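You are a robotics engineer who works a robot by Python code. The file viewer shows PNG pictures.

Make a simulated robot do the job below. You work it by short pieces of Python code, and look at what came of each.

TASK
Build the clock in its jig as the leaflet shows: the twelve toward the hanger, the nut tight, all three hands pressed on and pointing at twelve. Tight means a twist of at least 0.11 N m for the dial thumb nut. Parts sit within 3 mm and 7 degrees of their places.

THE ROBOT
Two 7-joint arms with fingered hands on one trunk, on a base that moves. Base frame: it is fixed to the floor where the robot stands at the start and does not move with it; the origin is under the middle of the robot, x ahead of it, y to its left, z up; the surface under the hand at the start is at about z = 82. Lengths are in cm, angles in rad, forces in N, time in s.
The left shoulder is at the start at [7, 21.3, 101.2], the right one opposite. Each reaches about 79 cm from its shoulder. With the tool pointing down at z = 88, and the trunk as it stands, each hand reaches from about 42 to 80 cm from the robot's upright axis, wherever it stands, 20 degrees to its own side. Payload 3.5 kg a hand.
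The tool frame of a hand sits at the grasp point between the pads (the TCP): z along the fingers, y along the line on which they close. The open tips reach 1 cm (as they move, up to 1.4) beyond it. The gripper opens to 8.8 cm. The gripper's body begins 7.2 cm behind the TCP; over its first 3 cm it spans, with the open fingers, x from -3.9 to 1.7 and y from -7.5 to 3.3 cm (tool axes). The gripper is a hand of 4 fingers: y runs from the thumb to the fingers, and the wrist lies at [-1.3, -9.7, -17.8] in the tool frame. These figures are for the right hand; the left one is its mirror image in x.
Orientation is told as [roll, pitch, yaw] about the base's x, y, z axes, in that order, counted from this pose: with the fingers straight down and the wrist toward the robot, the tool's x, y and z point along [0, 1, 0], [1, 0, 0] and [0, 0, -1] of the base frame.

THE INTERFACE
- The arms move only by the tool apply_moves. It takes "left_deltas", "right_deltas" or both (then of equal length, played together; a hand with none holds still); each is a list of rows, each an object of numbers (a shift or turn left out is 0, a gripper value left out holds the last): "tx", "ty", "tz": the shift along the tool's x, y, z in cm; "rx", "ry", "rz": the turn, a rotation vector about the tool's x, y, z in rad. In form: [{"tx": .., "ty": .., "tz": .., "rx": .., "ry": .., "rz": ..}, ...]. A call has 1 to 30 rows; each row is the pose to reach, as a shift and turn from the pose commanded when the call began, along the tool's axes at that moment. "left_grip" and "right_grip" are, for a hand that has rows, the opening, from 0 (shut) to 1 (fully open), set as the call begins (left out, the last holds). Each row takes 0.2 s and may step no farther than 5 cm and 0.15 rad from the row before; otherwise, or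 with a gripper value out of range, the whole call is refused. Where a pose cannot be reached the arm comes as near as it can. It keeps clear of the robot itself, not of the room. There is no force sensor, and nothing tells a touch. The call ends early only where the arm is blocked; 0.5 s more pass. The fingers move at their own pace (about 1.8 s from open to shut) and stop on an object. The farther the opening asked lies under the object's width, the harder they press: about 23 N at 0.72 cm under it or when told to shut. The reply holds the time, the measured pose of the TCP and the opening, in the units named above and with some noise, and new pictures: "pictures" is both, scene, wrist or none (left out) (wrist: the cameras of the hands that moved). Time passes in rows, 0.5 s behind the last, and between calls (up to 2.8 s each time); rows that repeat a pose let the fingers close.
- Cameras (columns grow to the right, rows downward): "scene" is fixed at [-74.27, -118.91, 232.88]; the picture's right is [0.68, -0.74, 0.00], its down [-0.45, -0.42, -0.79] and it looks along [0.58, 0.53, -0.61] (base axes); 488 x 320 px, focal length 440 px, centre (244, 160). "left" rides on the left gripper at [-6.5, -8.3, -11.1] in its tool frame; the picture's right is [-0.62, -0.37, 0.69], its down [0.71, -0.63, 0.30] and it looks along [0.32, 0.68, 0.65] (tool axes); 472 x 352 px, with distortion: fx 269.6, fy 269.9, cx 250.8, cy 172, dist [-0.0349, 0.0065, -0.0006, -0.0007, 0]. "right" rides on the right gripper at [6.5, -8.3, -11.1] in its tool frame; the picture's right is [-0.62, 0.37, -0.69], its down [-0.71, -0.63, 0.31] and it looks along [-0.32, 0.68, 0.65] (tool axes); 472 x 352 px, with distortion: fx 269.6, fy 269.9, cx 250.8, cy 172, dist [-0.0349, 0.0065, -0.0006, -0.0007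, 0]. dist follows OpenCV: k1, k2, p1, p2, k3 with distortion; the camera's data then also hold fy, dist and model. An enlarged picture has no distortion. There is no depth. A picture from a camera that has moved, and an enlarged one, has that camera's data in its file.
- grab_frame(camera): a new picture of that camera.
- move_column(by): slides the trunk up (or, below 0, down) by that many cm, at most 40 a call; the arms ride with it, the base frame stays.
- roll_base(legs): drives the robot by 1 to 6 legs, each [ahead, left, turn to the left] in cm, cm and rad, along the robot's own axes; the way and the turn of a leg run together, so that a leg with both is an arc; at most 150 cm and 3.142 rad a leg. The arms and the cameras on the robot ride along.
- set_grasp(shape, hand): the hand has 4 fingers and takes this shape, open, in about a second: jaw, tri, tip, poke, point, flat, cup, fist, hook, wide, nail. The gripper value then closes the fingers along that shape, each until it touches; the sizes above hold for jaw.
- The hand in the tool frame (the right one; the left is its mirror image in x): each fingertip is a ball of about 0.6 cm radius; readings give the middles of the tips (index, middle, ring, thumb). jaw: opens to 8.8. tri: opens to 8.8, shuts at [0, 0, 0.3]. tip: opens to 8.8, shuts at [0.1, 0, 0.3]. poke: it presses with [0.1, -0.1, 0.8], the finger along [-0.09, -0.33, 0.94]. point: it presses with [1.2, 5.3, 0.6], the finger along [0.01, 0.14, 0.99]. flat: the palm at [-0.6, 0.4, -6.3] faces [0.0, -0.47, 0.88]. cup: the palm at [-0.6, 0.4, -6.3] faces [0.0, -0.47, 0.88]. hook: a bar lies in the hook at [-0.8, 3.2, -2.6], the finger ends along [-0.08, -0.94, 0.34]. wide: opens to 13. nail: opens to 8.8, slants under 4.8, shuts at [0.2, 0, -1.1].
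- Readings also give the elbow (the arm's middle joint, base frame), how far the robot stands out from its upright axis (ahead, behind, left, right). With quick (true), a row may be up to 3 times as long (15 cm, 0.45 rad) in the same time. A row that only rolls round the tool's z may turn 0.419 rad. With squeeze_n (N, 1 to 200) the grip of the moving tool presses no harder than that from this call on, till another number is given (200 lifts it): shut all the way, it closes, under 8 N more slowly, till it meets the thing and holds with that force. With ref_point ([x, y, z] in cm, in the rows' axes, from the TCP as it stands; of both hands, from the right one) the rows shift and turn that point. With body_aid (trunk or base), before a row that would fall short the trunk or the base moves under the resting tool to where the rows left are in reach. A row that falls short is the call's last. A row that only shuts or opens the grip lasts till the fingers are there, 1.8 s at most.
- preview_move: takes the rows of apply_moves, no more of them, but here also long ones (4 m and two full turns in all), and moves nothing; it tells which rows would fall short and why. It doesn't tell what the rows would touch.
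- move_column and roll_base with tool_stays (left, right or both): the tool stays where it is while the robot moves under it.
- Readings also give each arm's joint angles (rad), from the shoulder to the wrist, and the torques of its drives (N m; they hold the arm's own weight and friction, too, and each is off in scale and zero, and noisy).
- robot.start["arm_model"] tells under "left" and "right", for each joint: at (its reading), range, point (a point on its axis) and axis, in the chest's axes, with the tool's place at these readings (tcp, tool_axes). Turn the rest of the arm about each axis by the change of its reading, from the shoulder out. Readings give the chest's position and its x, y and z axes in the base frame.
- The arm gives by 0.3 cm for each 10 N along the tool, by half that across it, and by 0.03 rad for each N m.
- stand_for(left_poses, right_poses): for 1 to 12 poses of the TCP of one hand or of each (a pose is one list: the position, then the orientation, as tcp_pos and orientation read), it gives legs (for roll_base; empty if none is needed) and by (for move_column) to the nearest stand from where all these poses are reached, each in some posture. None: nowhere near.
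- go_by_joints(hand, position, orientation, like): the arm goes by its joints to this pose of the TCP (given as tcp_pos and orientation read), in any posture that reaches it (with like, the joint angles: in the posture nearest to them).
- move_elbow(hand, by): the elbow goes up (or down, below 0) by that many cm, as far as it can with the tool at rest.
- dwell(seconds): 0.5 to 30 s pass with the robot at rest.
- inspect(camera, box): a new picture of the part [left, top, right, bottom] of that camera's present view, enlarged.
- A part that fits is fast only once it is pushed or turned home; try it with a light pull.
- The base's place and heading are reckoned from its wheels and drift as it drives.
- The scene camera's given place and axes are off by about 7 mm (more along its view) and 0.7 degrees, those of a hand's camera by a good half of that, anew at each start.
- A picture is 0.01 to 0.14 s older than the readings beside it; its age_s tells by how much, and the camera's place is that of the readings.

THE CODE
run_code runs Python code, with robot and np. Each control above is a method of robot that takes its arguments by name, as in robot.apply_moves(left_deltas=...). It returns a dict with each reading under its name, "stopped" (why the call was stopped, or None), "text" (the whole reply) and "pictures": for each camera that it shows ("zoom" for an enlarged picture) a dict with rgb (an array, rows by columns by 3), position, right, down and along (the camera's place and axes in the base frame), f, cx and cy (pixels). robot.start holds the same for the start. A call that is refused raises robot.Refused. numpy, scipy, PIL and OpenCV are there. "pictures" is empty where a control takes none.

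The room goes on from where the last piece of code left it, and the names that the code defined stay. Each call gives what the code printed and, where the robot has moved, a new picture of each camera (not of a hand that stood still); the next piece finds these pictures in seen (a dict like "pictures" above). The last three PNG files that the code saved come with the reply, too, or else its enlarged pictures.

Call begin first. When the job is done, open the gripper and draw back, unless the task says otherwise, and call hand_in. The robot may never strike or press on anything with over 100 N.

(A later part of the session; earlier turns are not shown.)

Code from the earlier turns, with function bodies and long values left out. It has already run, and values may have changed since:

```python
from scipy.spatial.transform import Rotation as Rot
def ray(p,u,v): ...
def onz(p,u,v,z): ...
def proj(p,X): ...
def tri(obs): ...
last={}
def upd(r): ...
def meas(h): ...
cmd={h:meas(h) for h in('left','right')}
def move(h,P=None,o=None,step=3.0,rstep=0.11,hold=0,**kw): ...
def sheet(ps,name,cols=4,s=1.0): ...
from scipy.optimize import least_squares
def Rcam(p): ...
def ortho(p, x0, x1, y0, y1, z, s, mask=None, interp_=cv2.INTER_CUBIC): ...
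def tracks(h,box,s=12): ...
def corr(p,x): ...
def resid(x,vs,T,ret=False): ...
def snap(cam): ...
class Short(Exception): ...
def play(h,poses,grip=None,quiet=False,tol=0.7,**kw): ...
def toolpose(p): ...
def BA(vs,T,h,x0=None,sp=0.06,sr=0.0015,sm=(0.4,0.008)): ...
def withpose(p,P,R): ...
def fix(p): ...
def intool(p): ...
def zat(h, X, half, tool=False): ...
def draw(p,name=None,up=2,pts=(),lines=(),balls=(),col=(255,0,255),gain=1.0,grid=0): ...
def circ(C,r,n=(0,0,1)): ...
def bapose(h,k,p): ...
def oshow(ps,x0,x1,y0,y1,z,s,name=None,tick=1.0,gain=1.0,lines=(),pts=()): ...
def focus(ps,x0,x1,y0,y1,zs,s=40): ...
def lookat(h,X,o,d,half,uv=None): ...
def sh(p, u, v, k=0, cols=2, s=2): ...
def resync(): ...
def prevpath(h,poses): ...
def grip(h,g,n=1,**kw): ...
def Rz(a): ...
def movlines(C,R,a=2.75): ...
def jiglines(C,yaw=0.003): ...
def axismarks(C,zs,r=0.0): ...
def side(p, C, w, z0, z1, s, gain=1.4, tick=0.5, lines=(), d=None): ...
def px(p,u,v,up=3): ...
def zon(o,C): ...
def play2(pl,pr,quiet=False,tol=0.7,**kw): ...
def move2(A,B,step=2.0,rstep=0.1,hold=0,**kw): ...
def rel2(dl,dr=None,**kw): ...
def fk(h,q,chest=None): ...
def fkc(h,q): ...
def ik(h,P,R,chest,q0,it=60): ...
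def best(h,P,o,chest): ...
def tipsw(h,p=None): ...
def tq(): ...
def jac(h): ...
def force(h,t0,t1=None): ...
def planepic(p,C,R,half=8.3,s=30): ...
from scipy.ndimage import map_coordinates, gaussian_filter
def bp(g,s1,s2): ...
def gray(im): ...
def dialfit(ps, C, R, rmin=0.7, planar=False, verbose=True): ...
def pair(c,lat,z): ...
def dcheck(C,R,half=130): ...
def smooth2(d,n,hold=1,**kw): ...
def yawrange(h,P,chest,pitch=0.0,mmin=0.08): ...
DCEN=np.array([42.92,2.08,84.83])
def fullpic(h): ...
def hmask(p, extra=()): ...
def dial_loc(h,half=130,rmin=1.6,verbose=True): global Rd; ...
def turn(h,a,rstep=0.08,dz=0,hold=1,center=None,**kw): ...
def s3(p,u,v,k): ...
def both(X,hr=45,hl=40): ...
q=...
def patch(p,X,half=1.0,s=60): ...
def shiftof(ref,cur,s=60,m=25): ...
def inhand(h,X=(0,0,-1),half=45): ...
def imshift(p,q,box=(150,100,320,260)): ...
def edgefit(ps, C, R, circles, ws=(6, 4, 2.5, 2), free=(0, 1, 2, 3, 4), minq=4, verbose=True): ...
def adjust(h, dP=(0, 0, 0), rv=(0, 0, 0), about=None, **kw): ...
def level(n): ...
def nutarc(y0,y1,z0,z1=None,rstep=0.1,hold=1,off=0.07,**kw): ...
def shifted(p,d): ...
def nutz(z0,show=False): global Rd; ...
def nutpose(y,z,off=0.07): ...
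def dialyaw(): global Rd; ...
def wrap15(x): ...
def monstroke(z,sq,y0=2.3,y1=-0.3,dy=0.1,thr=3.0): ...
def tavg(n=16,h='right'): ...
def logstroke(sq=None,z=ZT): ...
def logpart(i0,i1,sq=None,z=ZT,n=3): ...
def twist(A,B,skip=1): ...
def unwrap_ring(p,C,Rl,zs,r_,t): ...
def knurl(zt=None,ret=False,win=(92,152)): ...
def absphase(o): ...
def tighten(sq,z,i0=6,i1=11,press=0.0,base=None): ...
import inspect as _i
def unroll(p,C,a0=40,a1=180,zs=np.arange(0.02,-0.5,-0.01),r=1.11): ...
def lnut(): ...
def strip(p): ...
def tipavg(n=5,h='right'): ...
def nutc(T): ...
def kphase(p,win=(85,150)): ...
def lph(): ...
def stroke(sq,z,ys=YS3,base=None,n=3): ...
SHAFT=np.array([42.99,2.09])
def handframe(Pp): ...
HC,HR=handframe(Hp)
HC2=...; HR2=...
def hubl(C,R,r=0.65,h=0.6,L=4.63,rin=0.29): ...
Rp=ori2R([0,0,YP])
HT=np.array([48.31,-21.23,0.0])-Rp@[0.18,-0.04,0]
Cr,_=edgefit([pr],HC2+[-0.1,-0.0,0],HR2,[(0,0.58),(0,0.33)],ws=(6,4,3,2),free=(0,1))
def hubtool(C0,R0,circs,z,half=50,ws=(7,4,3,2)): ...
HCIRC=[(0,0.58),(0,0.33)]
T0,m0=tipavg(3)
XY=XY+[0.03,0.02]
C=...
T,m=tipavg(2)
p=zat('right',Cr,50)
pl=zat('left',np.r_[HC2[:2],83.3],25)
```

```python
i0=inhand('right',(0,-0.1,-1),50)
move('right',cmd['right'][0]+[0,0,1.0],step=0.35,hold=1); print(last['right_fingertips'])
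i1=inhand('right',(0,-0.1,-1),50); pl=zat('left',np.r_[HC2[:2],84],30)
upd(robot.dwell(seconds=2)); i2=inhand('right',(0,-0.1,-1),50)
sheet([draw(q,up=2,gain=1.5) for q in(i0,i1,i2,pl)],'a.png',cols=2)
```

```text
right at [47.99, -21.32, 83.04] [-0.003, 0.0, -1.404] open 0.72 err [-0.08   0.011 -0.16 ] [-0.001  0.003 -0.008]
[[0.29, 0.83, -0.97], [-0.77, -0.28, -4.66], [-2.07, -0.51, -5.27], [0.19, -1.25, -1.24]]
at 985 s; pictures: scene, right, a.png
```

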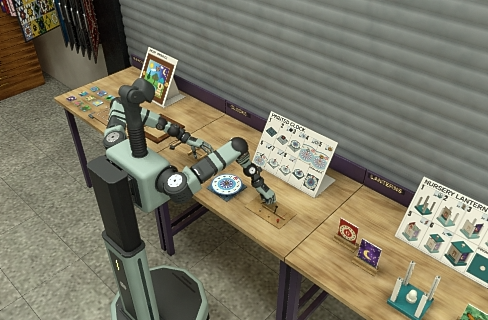

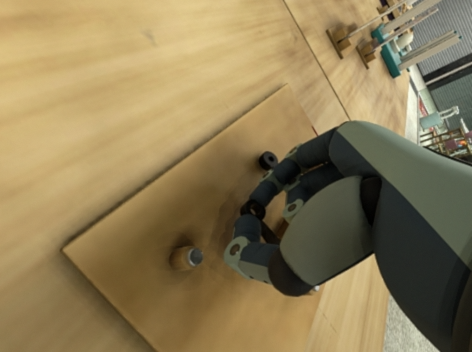

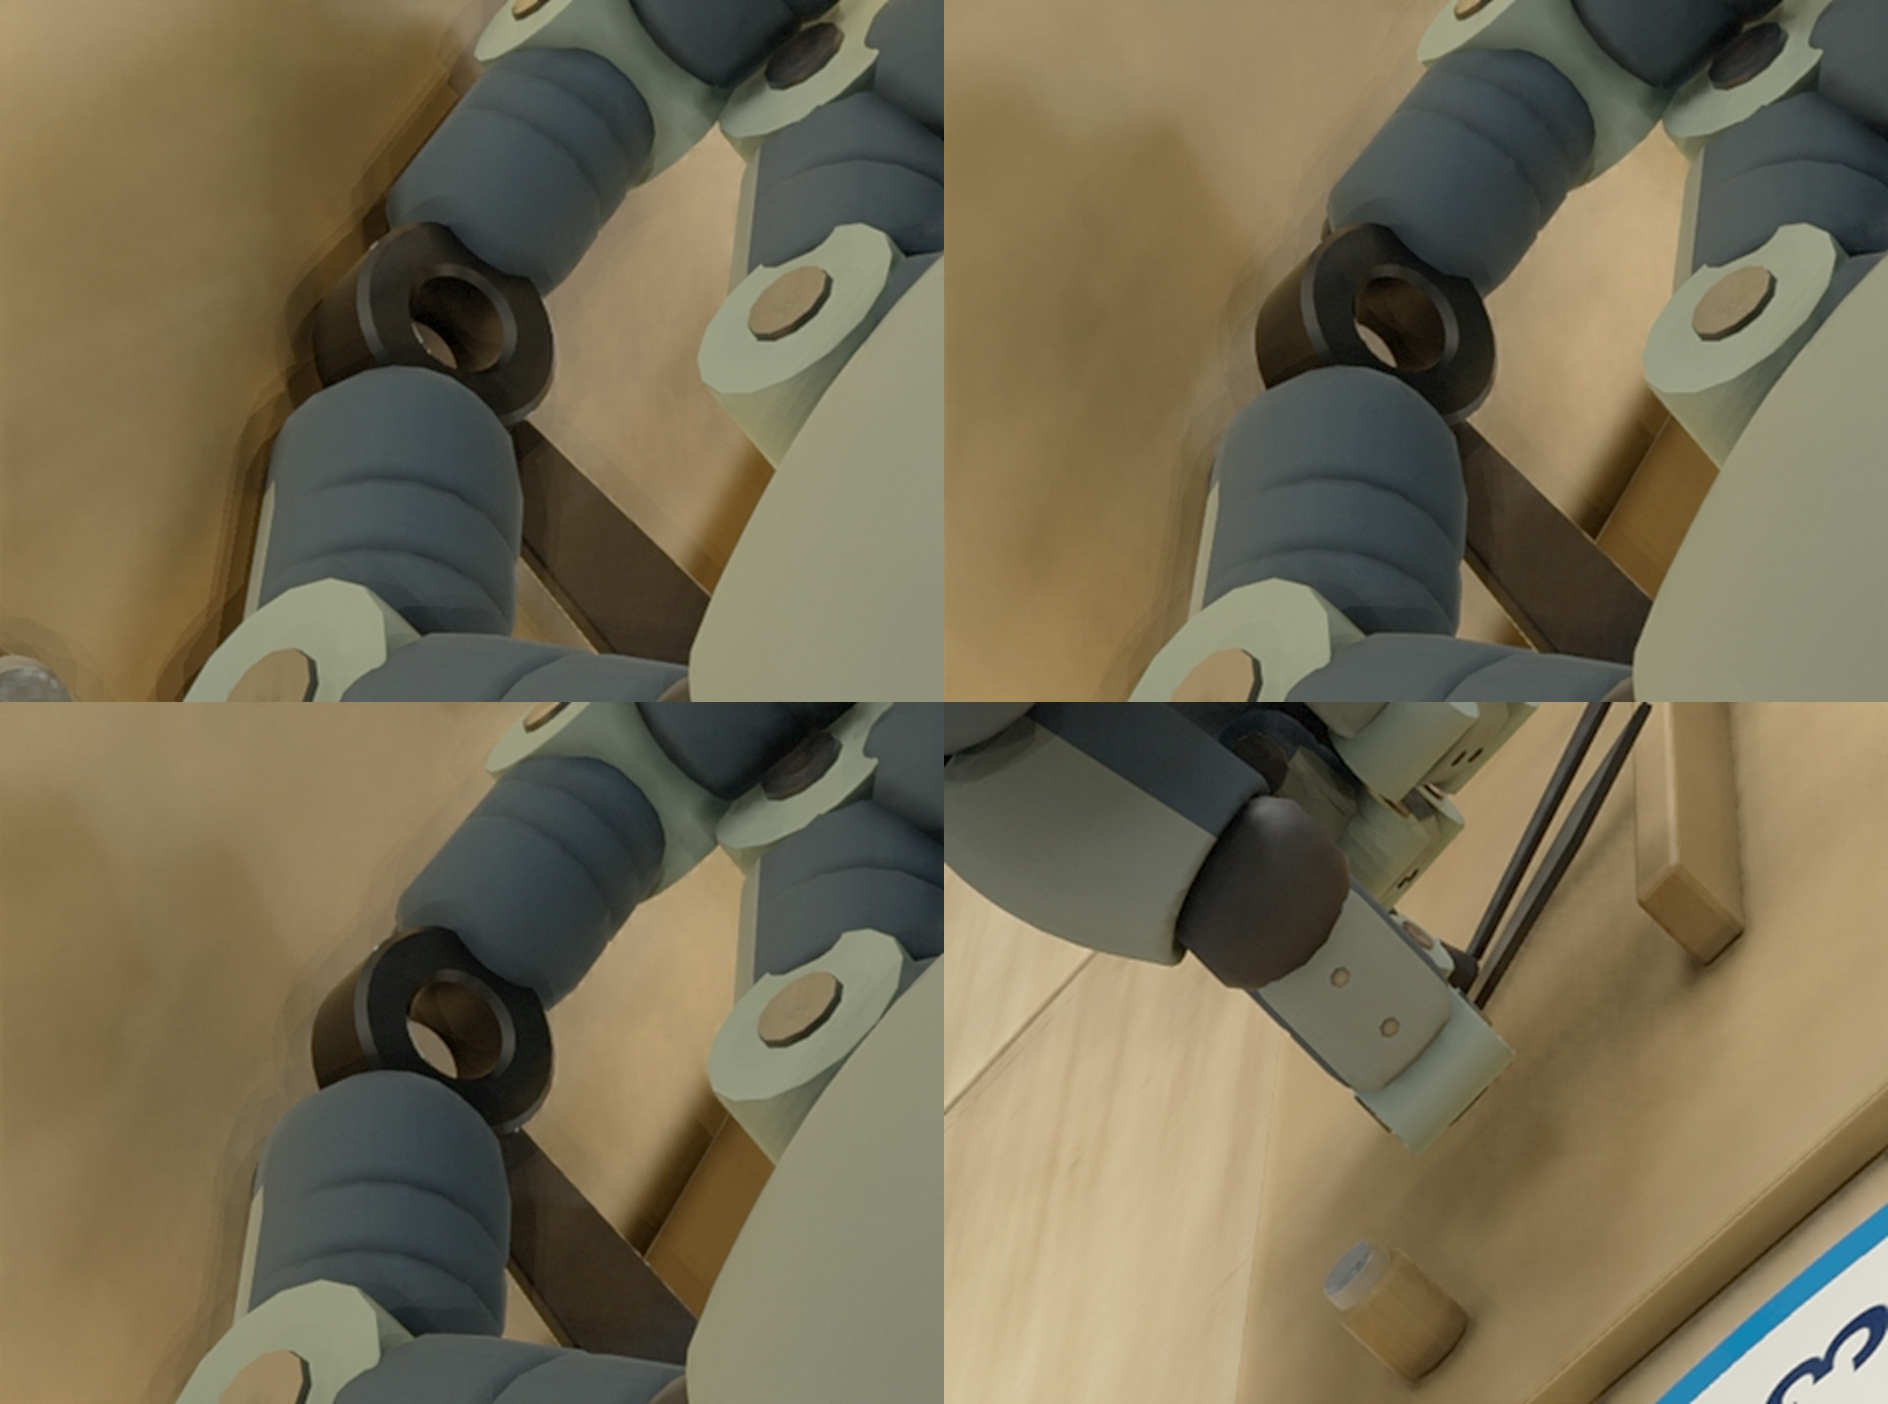

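```python
ims=[]
for i in range(4):
    upd(robot.dwell(seconds=2)); ims.append(inhand('right',(0,-0.1,-1),50)); print([last['right_fingertips'][j] for j in(0,3)],last['right_opening'])
sheet([draw(q,up=2,gain=1.5) for q in ims],'a.png',cols=2)
```

```text
[[0.33, 0.81, -1.11], [0.18, -1.37, -1.09]] 0.75
[[0.33, 0.81, -1.11], [0.15, -1.2, -1.06]] 0.74
[[0.33, 0.81, -1.11], [0.15, -1.2, -1.06]] 0.74
[[0.33, 0.81, -1.11], [0.15, -1.2, -1.06]] 0.74
at 993 s; pictures: scene, a.png
```

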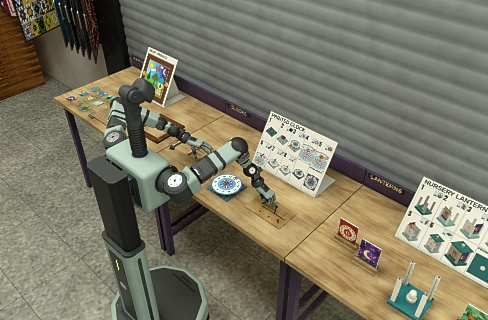

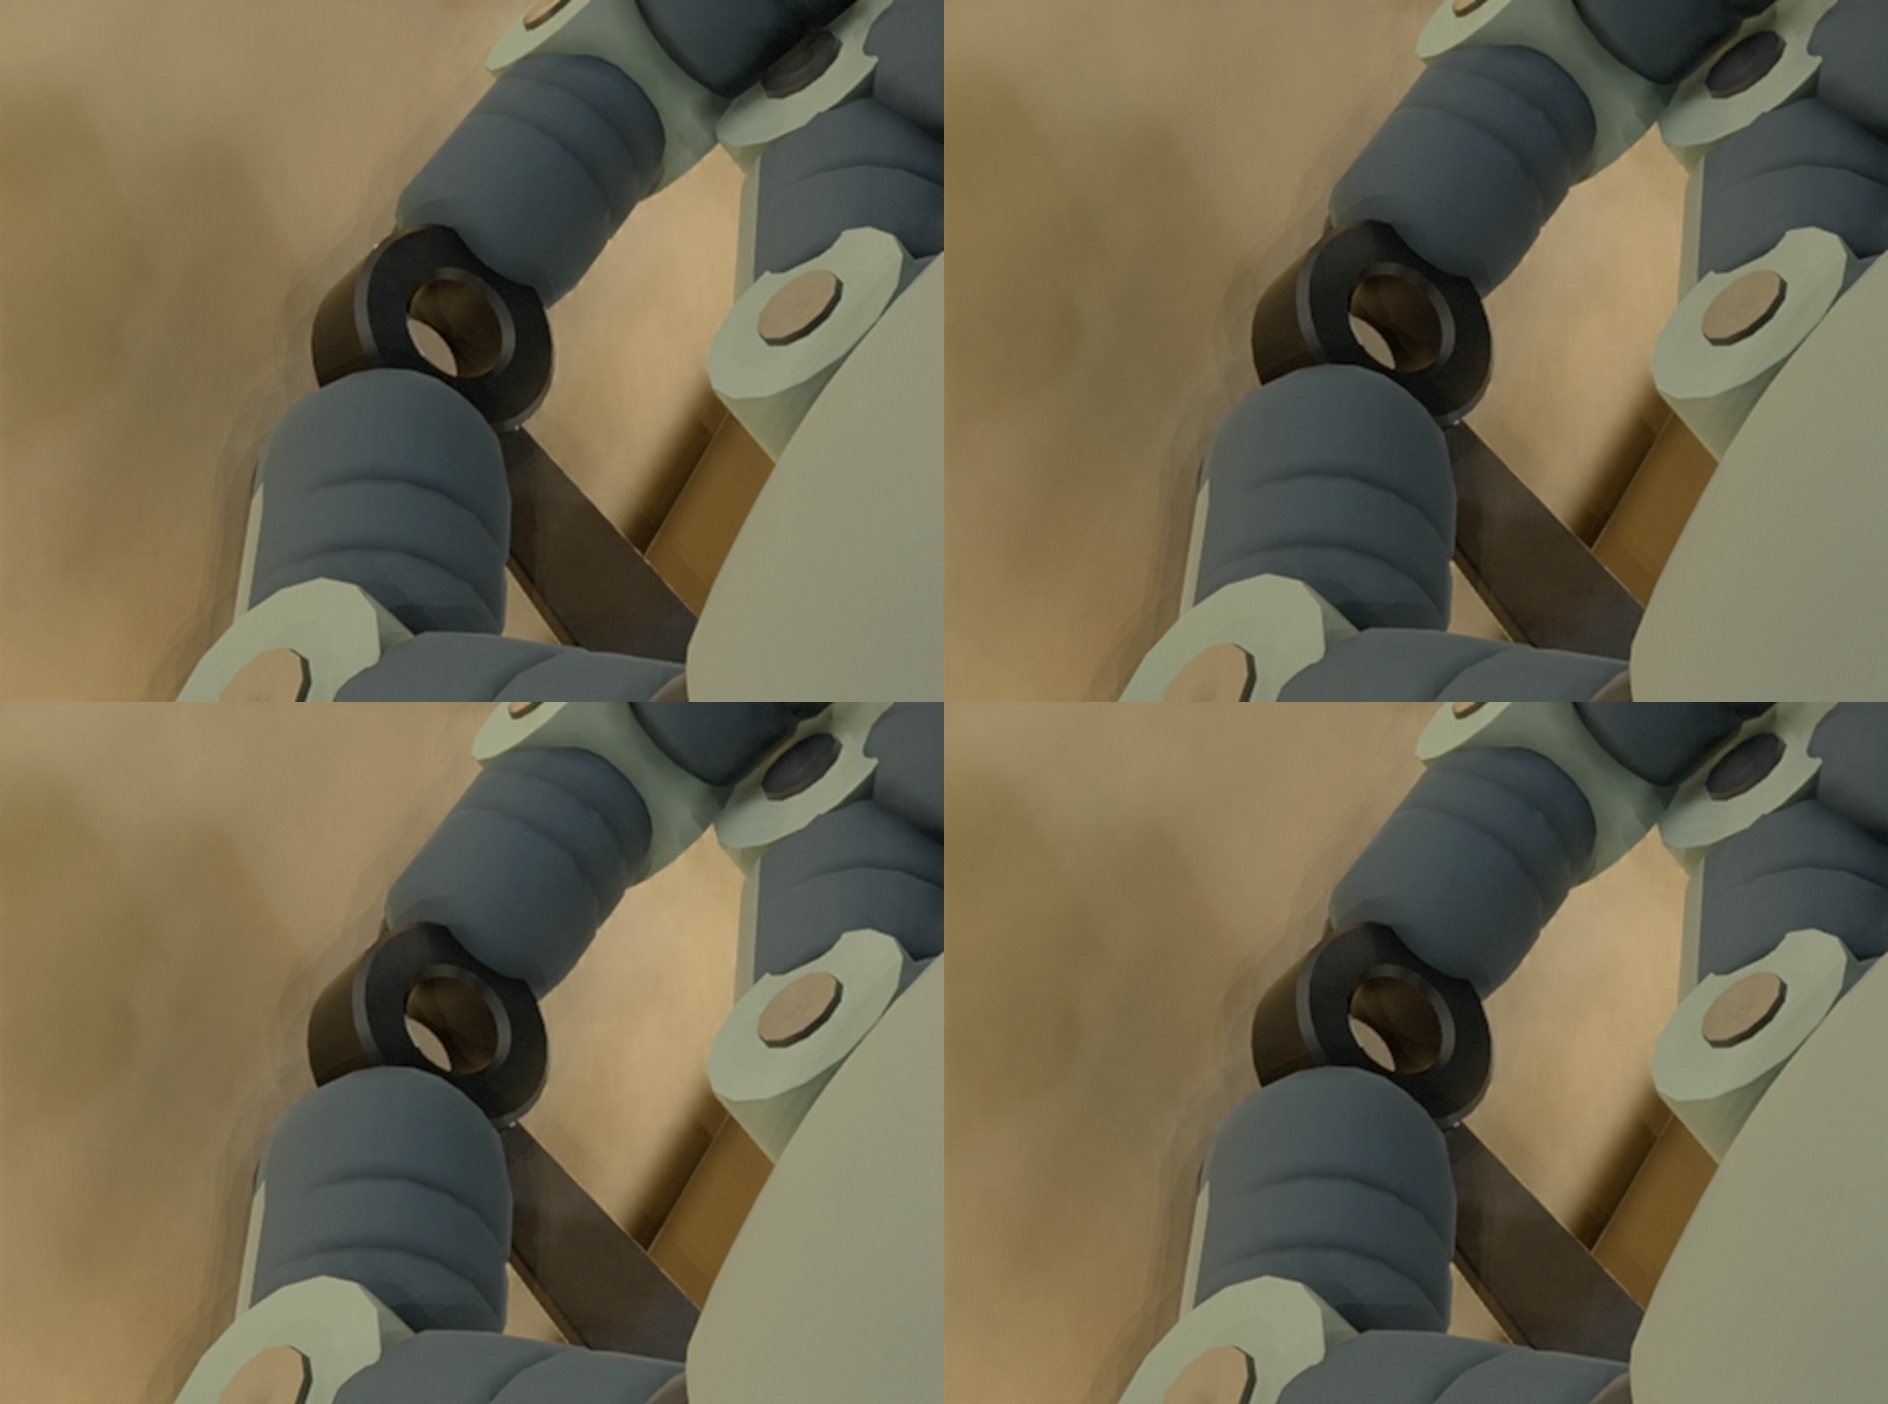

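```python
move('right',cmd['right'][0]*[1,1,0]+[0,0,88.0],step=0.8,quiet=True)
move('right',[45,-12,89],[0,0,-0.6],step=1.5,rstep=0.08,quiet=True)
move('right',[43,0,89.3],[0,0,0.35],step=1.5,rstep=0.08,hold=2); upd(robot.dwell(seconds=0.5))
X=cmd['right'][0]+[0,0,0.7]; pr,pl=both(X,65,35); print([last['right_fingertips'][j] for j in(0,3)])
sheet([draw(pr,up=2,gain=1.5),draw(pl,up=2,gain=1.5)],'a.png',cols=2)
```

```text
right at [43.05, -0.09, 89.11] [0.002, 0.0, 0.347] open 0.77 err [ 0.05 -0.09 -0.19] [ 0.002  0.001 -0.003]
[[0.33, 0.81, -1.11], [0.41, -1.19, -1.18]]
at 1000 s; pictures: scene, right, a.png
```

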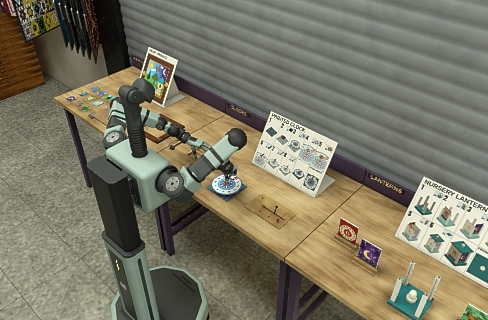

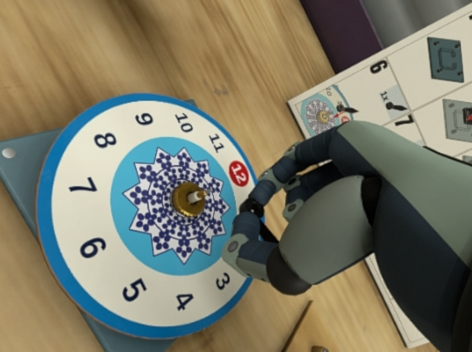

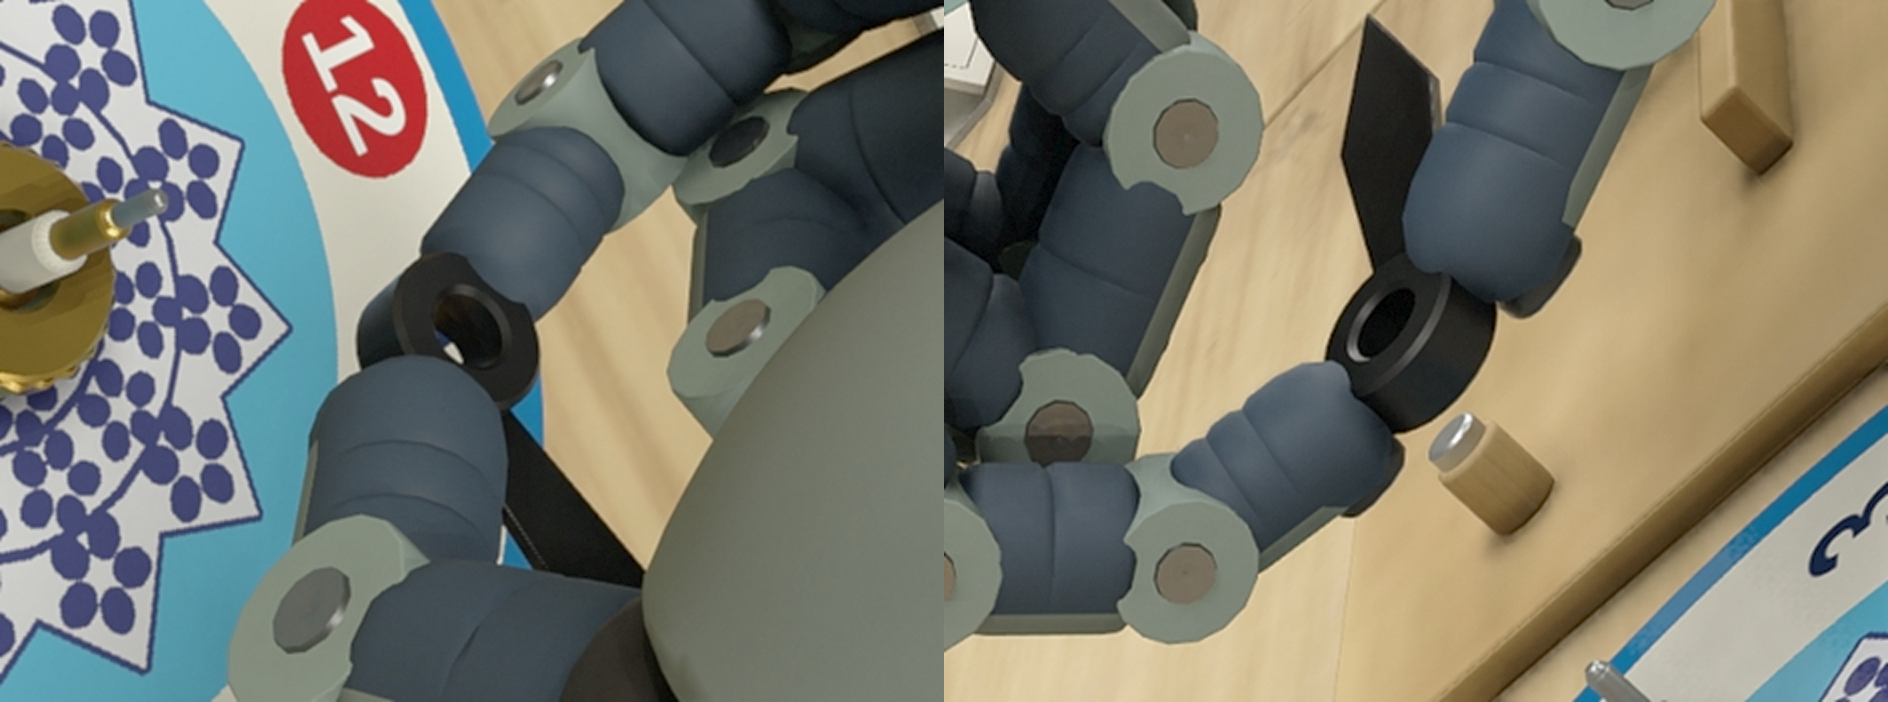

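```python
HOUR=dict(rin=0.35,rhole=0.29,blade=np.array([(0.6,0.295),(3.18,0.505),(4.66,0),(3.18,-0.505),(0.6,-0.295)]),zb=-0.5)
def mlines(M,C,R):
    B=np.c_[M['blade'],np.full(len(M['blade']),M['zb'])]; n=R[:,2]
    return [circ(C,0.59,n),circ(C,M['rin'],n),circ(C-0.55*n,0.65,n),C+B@R.T]
def handfit(ps,C,R,M,pts=(),ws=(5,3,2),free=(0,1,2,3,4,5),minq=5,wp=4,verbose=True,useblade=True):
    C=np.array(C,float); R=np.array(R,float); t=np.linspace(0,2*np.pi,60,endpoint=False); Ls=[];Ts=[]
    for z,r_ in [(0,0.59),(0,M['rin']),(-0.05,M['rhole'])]:
        Ls.append(np.stack([r_*np.cos(t),r_*np.sin(t),z+0*t],1)); Ts.append(np.stack([-np.sin(t),np.cos(t),0*t],1))
    B=np.c_[M['blade'],np.full(len(M['blade']),M['zb'])]
    for a_,b_ in (zip(B[:-1],B[1:]) if useblade else ()):
        s=np.linspace(0.05,0.95,15)[:,None]; Ls.append(a_+(b_-a_)*s); Ts.append(np.tile((b_-a_)/np.linalg.norm(b_-a_),(15,1)))
    L=np.vstack(Ls); Tn=np.vstack(Ts); Gs=[gaussian_filter(255*(np.asarray(p['rgb'])/255.)**0.6,(0.7,0.7,0)) for p in ps]
    for w in (0,)*(len(pts)>=3)+tuple(ws):
        obs=[]
        for p,G in (zip(ps,Gs) if w else ()):
            uv=proj(p,C+L@R.T); tg=proj(p,C+(L+0.01*Tn)@R.T)-uv; n=np.stack([tg[:,1],-tg[:,0]],1); n/=np.linalg.norm(n,axis=1)[:,None]
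            s=np.arange(-w-0.5,w+0.51,0.25); q_=uv[:,None]+n[:,None]*s[None,:,None]
            v=np.stack([map_coordinates(G[...,c],[q_[...,1],q_[...,0]],order=1,mode='nearest') for c in range(3)],-1)
            g=np.linalg.norm(v[:,4:]-v[:,:-4],axis=2); k=g.argmax(1); ok=(g.max(1)>minq)&(k>0)&(k<g.shape[1]-1)&(v.mean(2).min(1)<M.get('dark',95))
            obs.append((p,L[ok],uv[ok]+n[ok]*s[2:-2][k[ok]][:,None],n[ok]))
        def f(y):
            x=np.zeros(6); x[list(free)]=y; R2=R@Rot.from_rotvec(x[3:]).as_matrix()
            r=[((proj(p,C+x[:3]+L_@R2.T)-e)*n).sum(1) for p,L_,e,n in obs if len(L_)]
            for (p,u,v),X in pts: r+= [proj(p,C+x[:3]+R2@np.array(X,float))[0]-[u,v]]*wp
            return np.concatenate(r+[x[3:]*2])
        s_=least_squares(f,np.zeros(len(free)),loss='cauchy' if w else 'linear',f_scale=0.8); x=np.zeros(6); x[list(free)]=s_.x
        C=C+x[:3]; R=R@Rot.from_rotvec(x[3:]).as_matrix()
    if verbose: print('hub',C,'normal',R[:,2],'tilt',np.degrees(np.arccos(R[2,2])).round(1),'dir',np.degrees(np.arctan2(R[1,0],R[0,0])).round(1),'inl',(np.abs(s_.fun)<0.8).mean().round(2),len(s_.fun))
    return C,R
C0,e=tri([sh(pr,466,328,0),sh(pl,1385,320,1)]); print(C0,e)
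R0=cmd['right'][1]@Rp.T@HR
C,R=handfit([pr,pl],C0,R0,HOUR,pts=[(sh(pr,466,328,0),(0,0,0)),(sh(pl,1385,320,1),(0,0,0)),(sh(pl,1371,15,1),(4.63,0,-0.5)),(sh(pl,1343,157,1),(3.18,0.505,-0.5))])
Pt,Rt=pr['tool']; Ct=Rt.T@(C-Pt); RtH=Rt.T@R; print(Ct,RtH,sep='\n'); print('predicted',Rp.T@HR,sep='\n')
sheet([draw(p,up=2,gain=1.6,lines=mlines(HOUR,C,R)) for p in(pr,pl)],'a.png',cols=2)
```

```text
[42.808  0.285 90.361] [0.083, 0.083]
hub [42.769  0.274 90.339] normal [-0.051  0.299  0.953] tilt 17.7 dir -91.9 inl 0.69 263
[ 0.349 -0.118 -1.177]
[[-0.887 -0.352  0.3  ]
 [-0.353  0.934  0.053]
 [-0.299 -0.059 -0.952]]
predicted
[[-0.888 -0.332  0.317]
 [-0.328  0.942  0.069]
 [-0.321 -0.043 -0.946]]
at 1000 s; pictures: a.png
```

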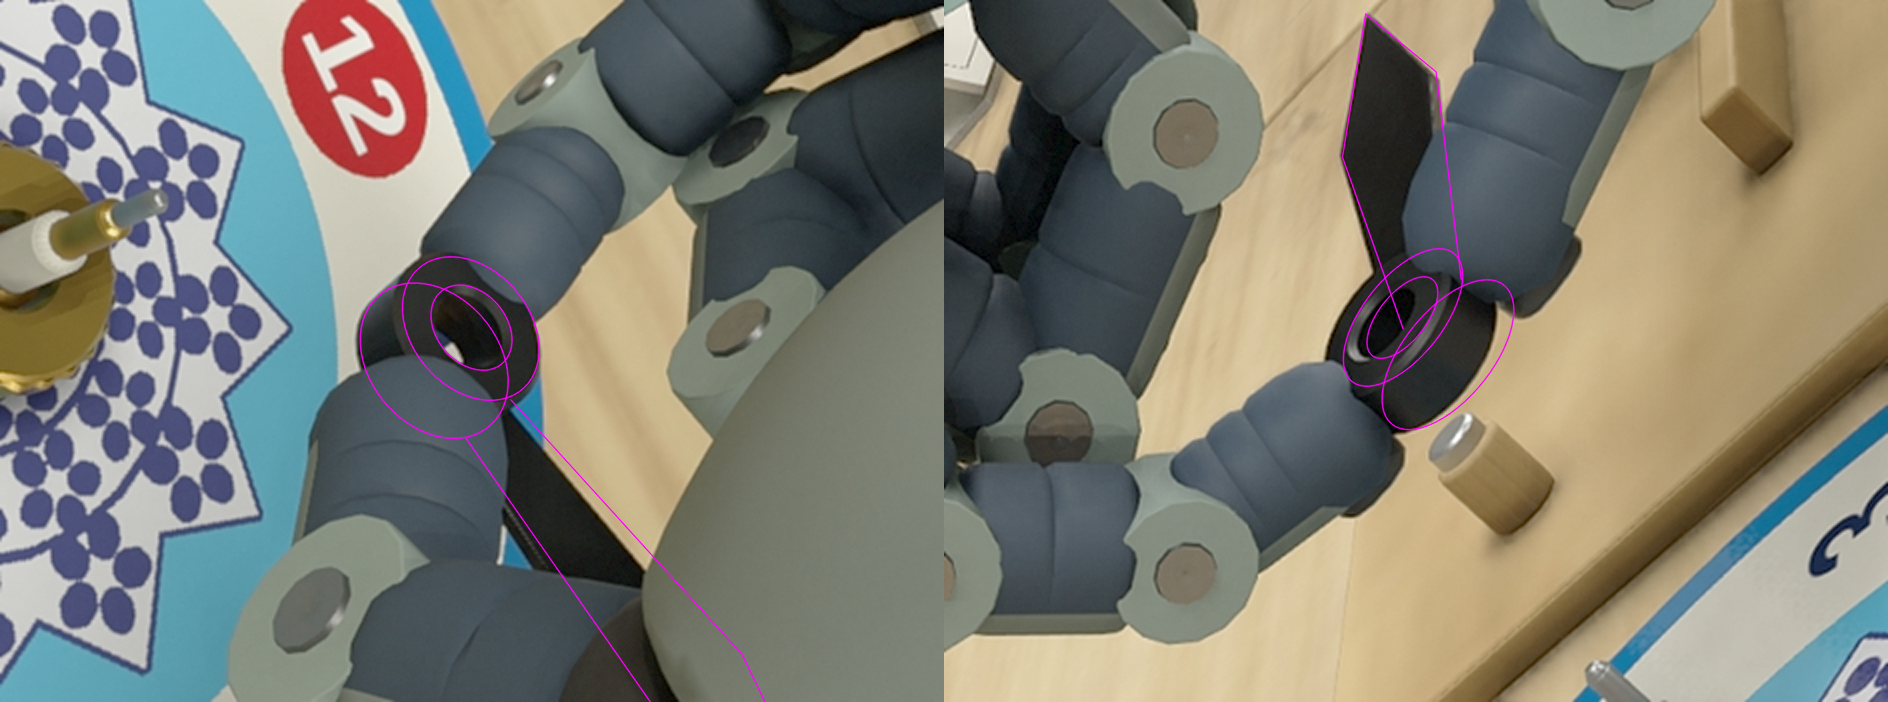

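```python
def tie(p,obs,X):
    o,d=ray(*obs); v=np.array(X)-o; return shifted(p,v-d*(v@d))
def rtrue(p):
    P,yaw,q=dial_loc('right',verbose=False); return shifted(p,P-p['tool'][0]),P,np.degrees(yaw)
pr2,P,yaw=rtrue(pr); print(P,yaw,pr['tool'][0])
print('pin from right',onz(*sh(pr2,157,203,0),87.82), tri([sh(pr2,157,203,0),sh(pl,1598,672,1)]))
PIN=onz(*sh(pr2,157,203,0),87.82); pl2=tie(pl,sh(pl,1598,672,1),PIN); print(pl2['position']-pl['position'])
C0,e=tri([sh(pr2,466,328,0),sh(pl2,1385,320,1)]); print(C0,e)
C,R=handfit([pr2,pl2],C0,R0,HOUR,pts=[(sh(pr2,466,328,0),(0,0,0)),(sh(pl2,1385,320,1),(0,0,0)),(sh(pl2,1371,15,1),(4.63,0,-0.5)),(sh(pl2,1343,157,1),(3.18,0.505,-0.5))])
Pt,Rt=pr2['tool']; Ct=Rt.T@(C-Pt); RtH=Rt.T@R; print(Ct,RtH,sep='\n')
sheet([draw(p,up=2,gain=1.6,lines=mlines(HOUR,C,R)) for p in(pr2,pl2)],'a.png',cols=2)
```

```text
[38.872  8.698 89.317] 23.31092002587847 [42.997 -0.013 89.161]
pin from right [38.783 10.753 87.82 ] (array([38.691, 10.934, 90.26 ]), [1.493, 1.493])
[-1.394  0.695 -3.028]
[39.016  8.822 89.737] [0.249, 0.249]
hub [38.901  8.877 89.75 ] normal [0.201 0.159 0.967] tilt 14.9 dir -89.0 inl 0.51 160
[ 0.159  0.088 -0.433]
[[-0.935 -0.346  0.083]
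 [-0.317  0.917  0.243]
 [-0.16   0.201 -0.966]]
at 1000 s; pictures: a.png
```

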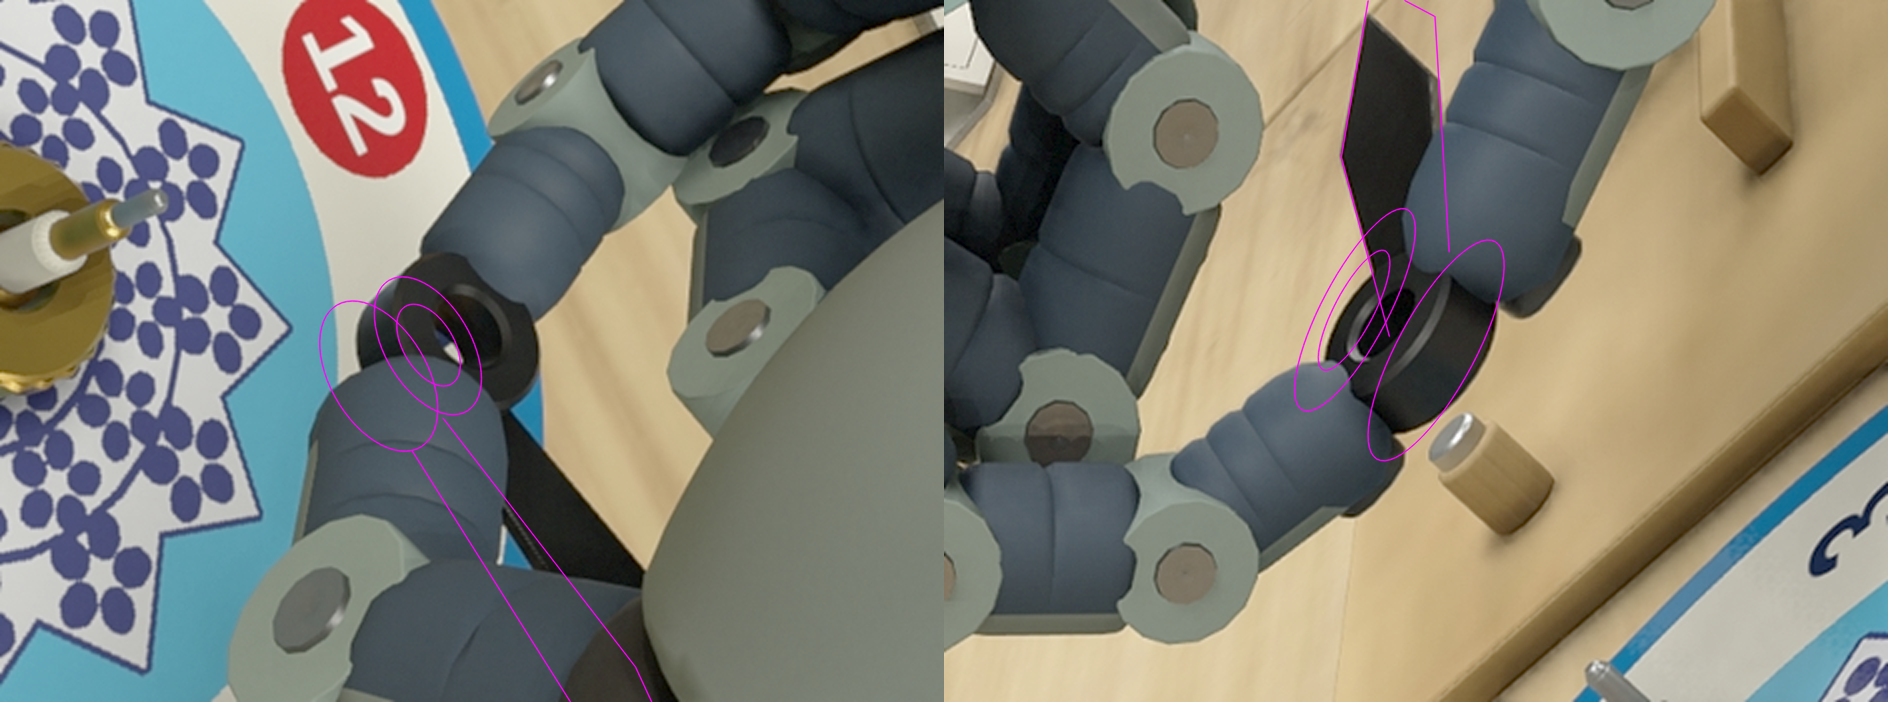

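```python
Rd=Rz(np.radians(-3.2))
```

```text
at 1000 s; pictures: none, as the robot has not moved
```

```python
src=_i.getsource(dialfit).replace('def dialfit(ps,C,R,rmin=0.7,planar=False,verbose=True):','def dialfit2(ps,C,R,rmin=0.7,planar=False,verbose=True,sgs=(5,2.5,1.5,1.2)):').replace('for sg in (10,5,2.5,1.5,1.2):','for sg in sgs:').replace('(planar or sg>=10)','(planar or sg>=4)').replace('    return C,R','    return C,R,[o[2] for o in obs]')
exec(src)
def dloc(h='right',half=130,verbose=True):
    p=zat(h,DCEN,half); p['mask']=hmask(p); C,R,c=dialfit2(p,DCEN,Rd,rmin=2.4,verbose=False)
    d=DCEN-C; P=p['tool'][0]+d; eu=np.degrees(Rot.from_matrix(R).as_euler('xyz'))
    if verbose: print('true',P,'true-read',d,'true-cmd',P-cmd[h][0],'dial rpy',eu.round(2),'corr',round(c[0],2))
    assert np.linalg.norm(d)<0.6
    return P,eu,p
P,eu,q=dloc(); draw(q,'b.png',up=2,lines=[circ(DCEN-(P-q['tool'][0]),8,[0,0,1])])
pr2=shifted(pr,P-pr['tool'][0])
print('pin from right',onz(*sh(pr2,157,203,0),87.82), tri([sh(pr2,157,203,0),sh(pl,1598,672,1)]))
PIN=onz(*sh(pr2,157,203,0),87.82); pl2=tie(pl,sh(pl,1598,672,1),PIN); print(pl2['position']-pl['position'])
C0,e=tri([sh(pr2,466,328,0),sh(pl2,1385,320,1)]); print(C0,e)
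C,R=handfit([pr2,pl2],C0,R0,HOUR,pts=[(sh(pr2,466,328,0),(0,0,0)),(sh(pl2,1385,320,1),(0,0,0)),(sh(pl2,1371,15,1),(4.63,0,-0.5)),(sh(pl2,1343,157,1),(3.18,0.505,-0.5))])
Pt,Rt=pr2['tool']; Ct=Rt.T@(C-Pt); RtH=Rt.T@R; print(Ct,RtH,sep='\n')
sheet([draw(p,up=2,gain=1.6,lines=mlines(HOUR,C,R)) for p in(pr2,pl2)],'a.png',cols=2)
```

```text
true [39.299  7.256 91.931] true-read [-0.822 -0.58   1.219] true-cmd [-3.701  7.256  2.631] dial rpy [-1.15 12.38  3.34] corr -0.19
Traceback (most recent call last):
  File "code128", line 9, in <module>
    P,eu,q=dloc(); draw(q,'b.png',up=2,lines=[circ(DCEN-(P-q['tool'][0]),8,[0,0,1])])
           ~~~~^^
  File "code128", line 7, in dloc
    assert np.linalg.norm(d)<0.6
           ^^^^^^^^^^^^^^^^^^^^^
AssertionError
at 1000 s; pictures: 1553_zoom.png
```

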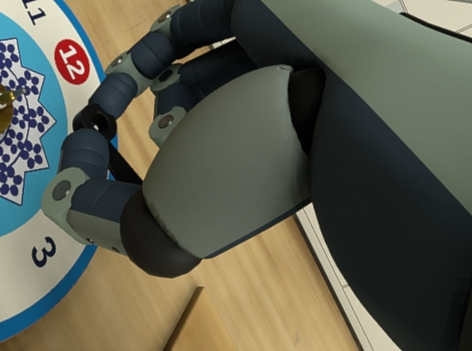

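```python
import types,builtins
used={}
def names(co):
    s=set(co.co_names)
    for k in co.co_consts:
        if isinstance(k,types.CodeType): s|=names(k)
    return s
import dis
def gl(co):
    s={i.argval for i in dis.get_instructions(co) if i.opname in('LOAD_GLOBAL','LOAD_NAME')}
    for k in co.co_consts:
        if isinstance(k,types.CodeType): s|=gl(k)
    return s
G_=globals()
for n_,f_ in list(G_.items()):
    if isinstance(f_,types.FunctionType) and f_.__globals__ is G_:
        for g_ in gl(f_.__code__):
            if g_ in G_ and not callable(G_[g_]) and not isinstance(G_[g_],types.ModuleType): used.setdefault(g_,[]).append(n_)
for k_,v_ in sorted(used.items()): print(k_,v_[:6])
```

```text
A1 ['tighten']
AM ['fk', 'fkc']
AX ['fkc']
CAM ['lookpose']
CN ['strip']
CR ['kphase']
DCEN ['dial_loc', 'nutz', 'dialyaw', 'dloc']
EFIT ['nutpose']
EL ['pair']
ER ['pair']
KC ['knurl', 'monstroke', 'logstroke', 'logpart', 'tighten']
LBOX ['lph']
LIM ['ik']
MNT ['withpose']
NOM ['toolpose', 'BA']
NUTC ['nutz', 'knurl', 'strip']
NZ ['monstroke', 'logstroke', 'logpart']
PITCH ['nutpose']
PT ['fkc']
R0 ['ori2R', 'R2ori']
REF ['kphase']
RES ['bapose']
Rd ['dial_loc', 'nutz', 'dialyaw', 'dloc']
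SEED ['best']
SHAFT ['nutpose', 'nutz', 'stroke', 'lnut']
SIG ['force']
STD ['play', 'play2']
TM ['dialfit', 'dialfit2']
TPL ['dialfit', 'dialfit2']
YS ['logstroke', 'logpart', 'tighten']
ZT ['stroke', 'tighten']
_r ['dialfit', 'dialfit2']
_u ['dialfit', 'dialfit2']
_v ['dialfit', 'dialfit2']
cmd ['mkrows', 'asR', 'err', 'play', 'move', 'rel']
last ['upd', 'meas', 'play', 'play2', 'fk', 'tipsw']
oL ['pair']
oR ['pair']
robot ['zoom', 'play', 'prev', 'grab', 'snap', 'zsnap']
views ['tracks', 'bapose']
at 1000 s; pictures: none, as the robot has not moved
```

```python
RH0=R0.copy()
R0=np.array([[0,1.,0],[1,0,0],[0,0,-1]])
_RZERO=R0.copy()
def ori2R(o): return Rot.from_euler('xyz',o).as_matrix()@_RZERO
def R2ori(R): return Rot.from_matrix(R@_RZERO.T).as_euler('xyz')
print(R2ori(cmd['right'][1]),meas('right')[0])
P,eu,q=dloc()
pr2=shifted(pr,P-pr['tool'][0])
print('pin from right',onz(*sh(pr2,157,203,0),87.82), tri([sh(pr2,157,203,0),sh(pl,1598,672,1)]))
PIN=onz(*sh(pr2,157,203,0),87.82); pl2=tie(pl,sh(pl,1598,672,1),PIN); print(pl2['position']-pl['position'])
C0,e=tri([sh(pr2,466,328,0),sh(pl2,1385,320,1)]); print(C0,e)
C,R=handfit([pr2,pl2],C0,RH0,HOUR,pts=[(sh(pr2,466,328,0),(0,0,0)),(sh(pl2,1385,320,1),(0,0,0)),(sh(pl2,1371,15,1),(4.63,0,-0.5)),(sh(pl2,1343,157,1),(3.18,0.505,-0.5))])
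Pt,Rt=pr2['tool']; Ct=Rt.T@(C-Pt); RtH=Rt.T@R; print(Ct,RtH,sep='\n')
sheet([draw(p,up=2,gain=1.6,lines=mlines(HOUR,C,R)) for p in(pr2,pl2)],'a.png',cols=2)
```

```text
[0.   0.   0.35] [43.06 -0.09 89.11]
true [43.1   -0.015 89.274] true-read [ 0.103 -0.002  0.114] true-cmd [ 0.1   -0.015 -0.026] dial rpy [ 0.13  0.22 -3.23] corr 0.98
pin from right [42.976  2.044 87.82 ] (array([43.127,  2.027, 87.642]), [0.003, 0.003])
[-0.113 -0.094  0.132]
[42.7    0.326 90.58 ] [0.013, 0.013]
hub [42.718  0.315 90.61 ] normal [-0.021  0.273  0.962] tilt 15.9 dir -93.1 inl 0.74 364
[ 0.442 -0.248 -1.335]
[[-0.886 -0.38   0.265]
 [-0.374  0.925  0.073]
 [-0.273 -0.034 -0.961]]
at 1000 s; pictures: a.png
```

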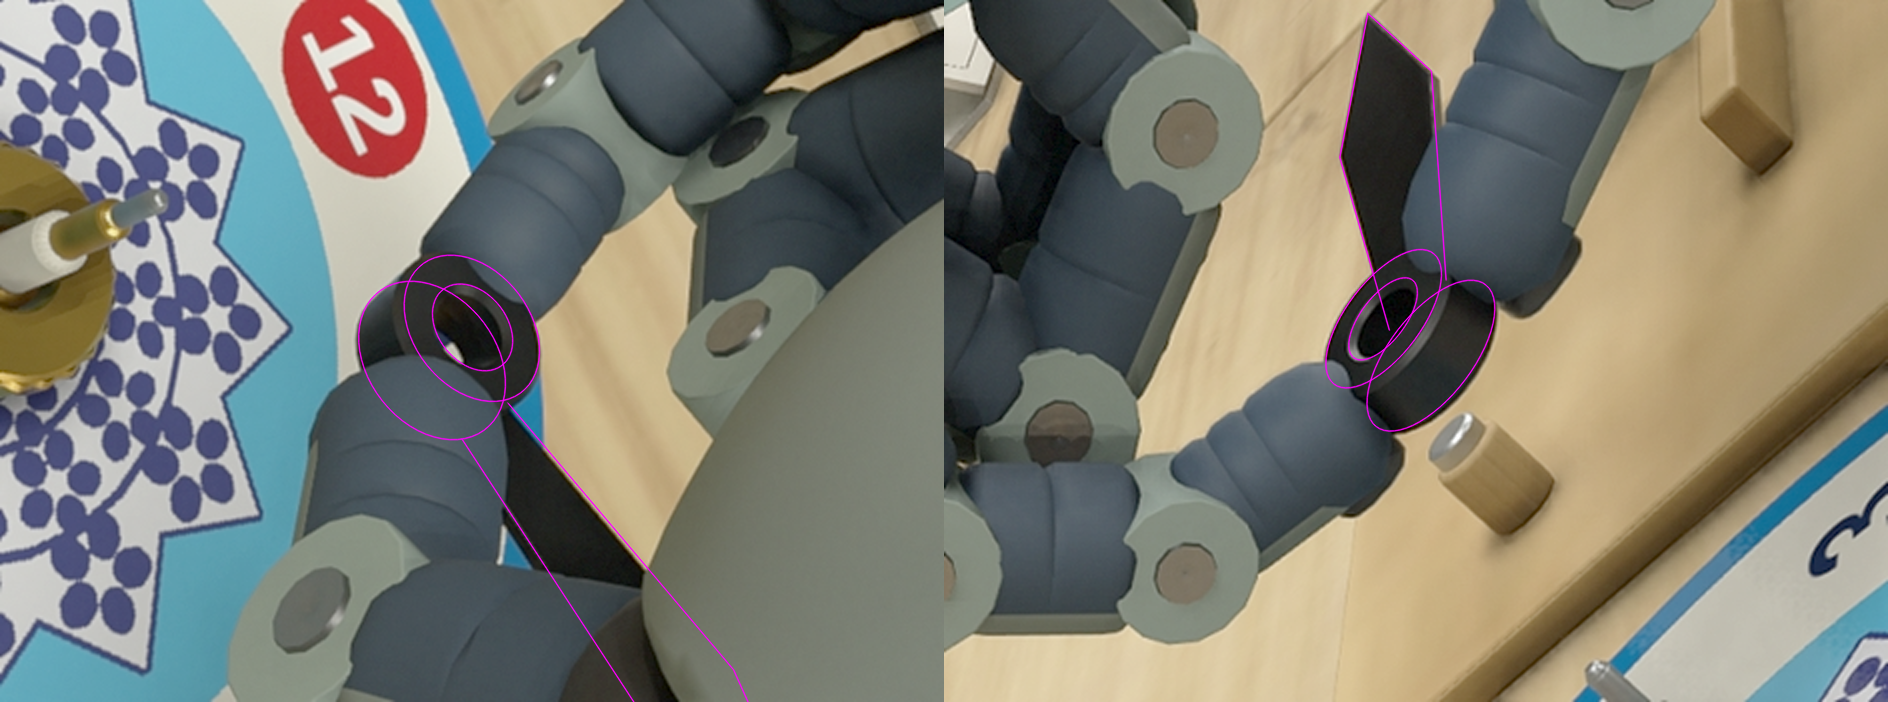

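```python
DY=np.radians(-3.2); Ct=np.array([0.39,-0.19,-1.26])
def handpose(z,yaw=None,xy=None):
    Rf=Rz(DY if yaw is None else yaw)@RtH.T; return np.r_[SHAFT if xy is None else xy,z]-Rf@Ct,Rf
def gohand(z,yaw=None,xy=None,n=None,step=1.0,rstep=0.08,hold=1,**kw):
    # move so that the hub's top centre runs straight while the tool turns
    P1,R1=handpose(z,yaw,xy); P0_,R0_=cmd['right']; A=P0_+R0_@Ct; B=P1+R1@Ct; rv=Rot.from_matrix(R1@R0_.T).as_rotvec()
    n=max(1,int(np.ceil(max(np.linalg.norm(B-A)/step,np.linalg.norm(rv)/rstep)))); ps=[]
    for k in list(range(1,n+1))+[n]*hold:
        Rk=Rot.from_rotvec(rv*k/n).as_matrix()@R0_; ps.append((A+(B-A)*k/n-Rk@Ct,Rk))
    return play('right',ps,**kw)
gohand(90.6,xy=[43,1]); gohand(89.6); upd(robot.dwell(seconds=0.5))
P,eu,q=dloc()
pr,pl=zat('right',np.r_[SHAFT,88.5],65),zat('left',np.r_[SHAFT+[1.2,0],88.3],45); pr=shifted(pr,P-pr['tool'][0])
Pt,Rt=pr['tool']; C=Pt+Rt@Ct; R=Rt@RtH; print(C,[last['right_fingertips'][j] for j in(0,3)])
sheet([draw(p,up=2,gain=1.6,lines=mlines(HOUR,C,R)+[np.array([np.r_[SHAFT,85.7],np.r_[SHAFT,87.82]])]) for p in(pr,pl)],'a.png',cols=2)
```

```text
right at [43.02, 1.37, 89.13] [0.27, -0.072, 1.897] open 0.74 err [ 0.074  0.086 -0.169] [-0.001  0.    -0.002]
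right at [43.04, 2.41, 88.1] [0.27, -0.073, 1.897] open 0.74 err [ 0.104  0.036 -0.199] [-0.001  0.001 -0.002]
true [42.93   2.433 88.252] true-read [-0.048 -0.007  0.085] true-cmd [-0.007  0.059 -0.047] dial rpy [-0.21  0.37 -3.07] corr 0.73
[42.982  2.149 89.553] [[0.33, 0.81, -1.11], [0.14, -1.19, -1.07]]
at 1006 s; pictures: scene, right, a.png
```

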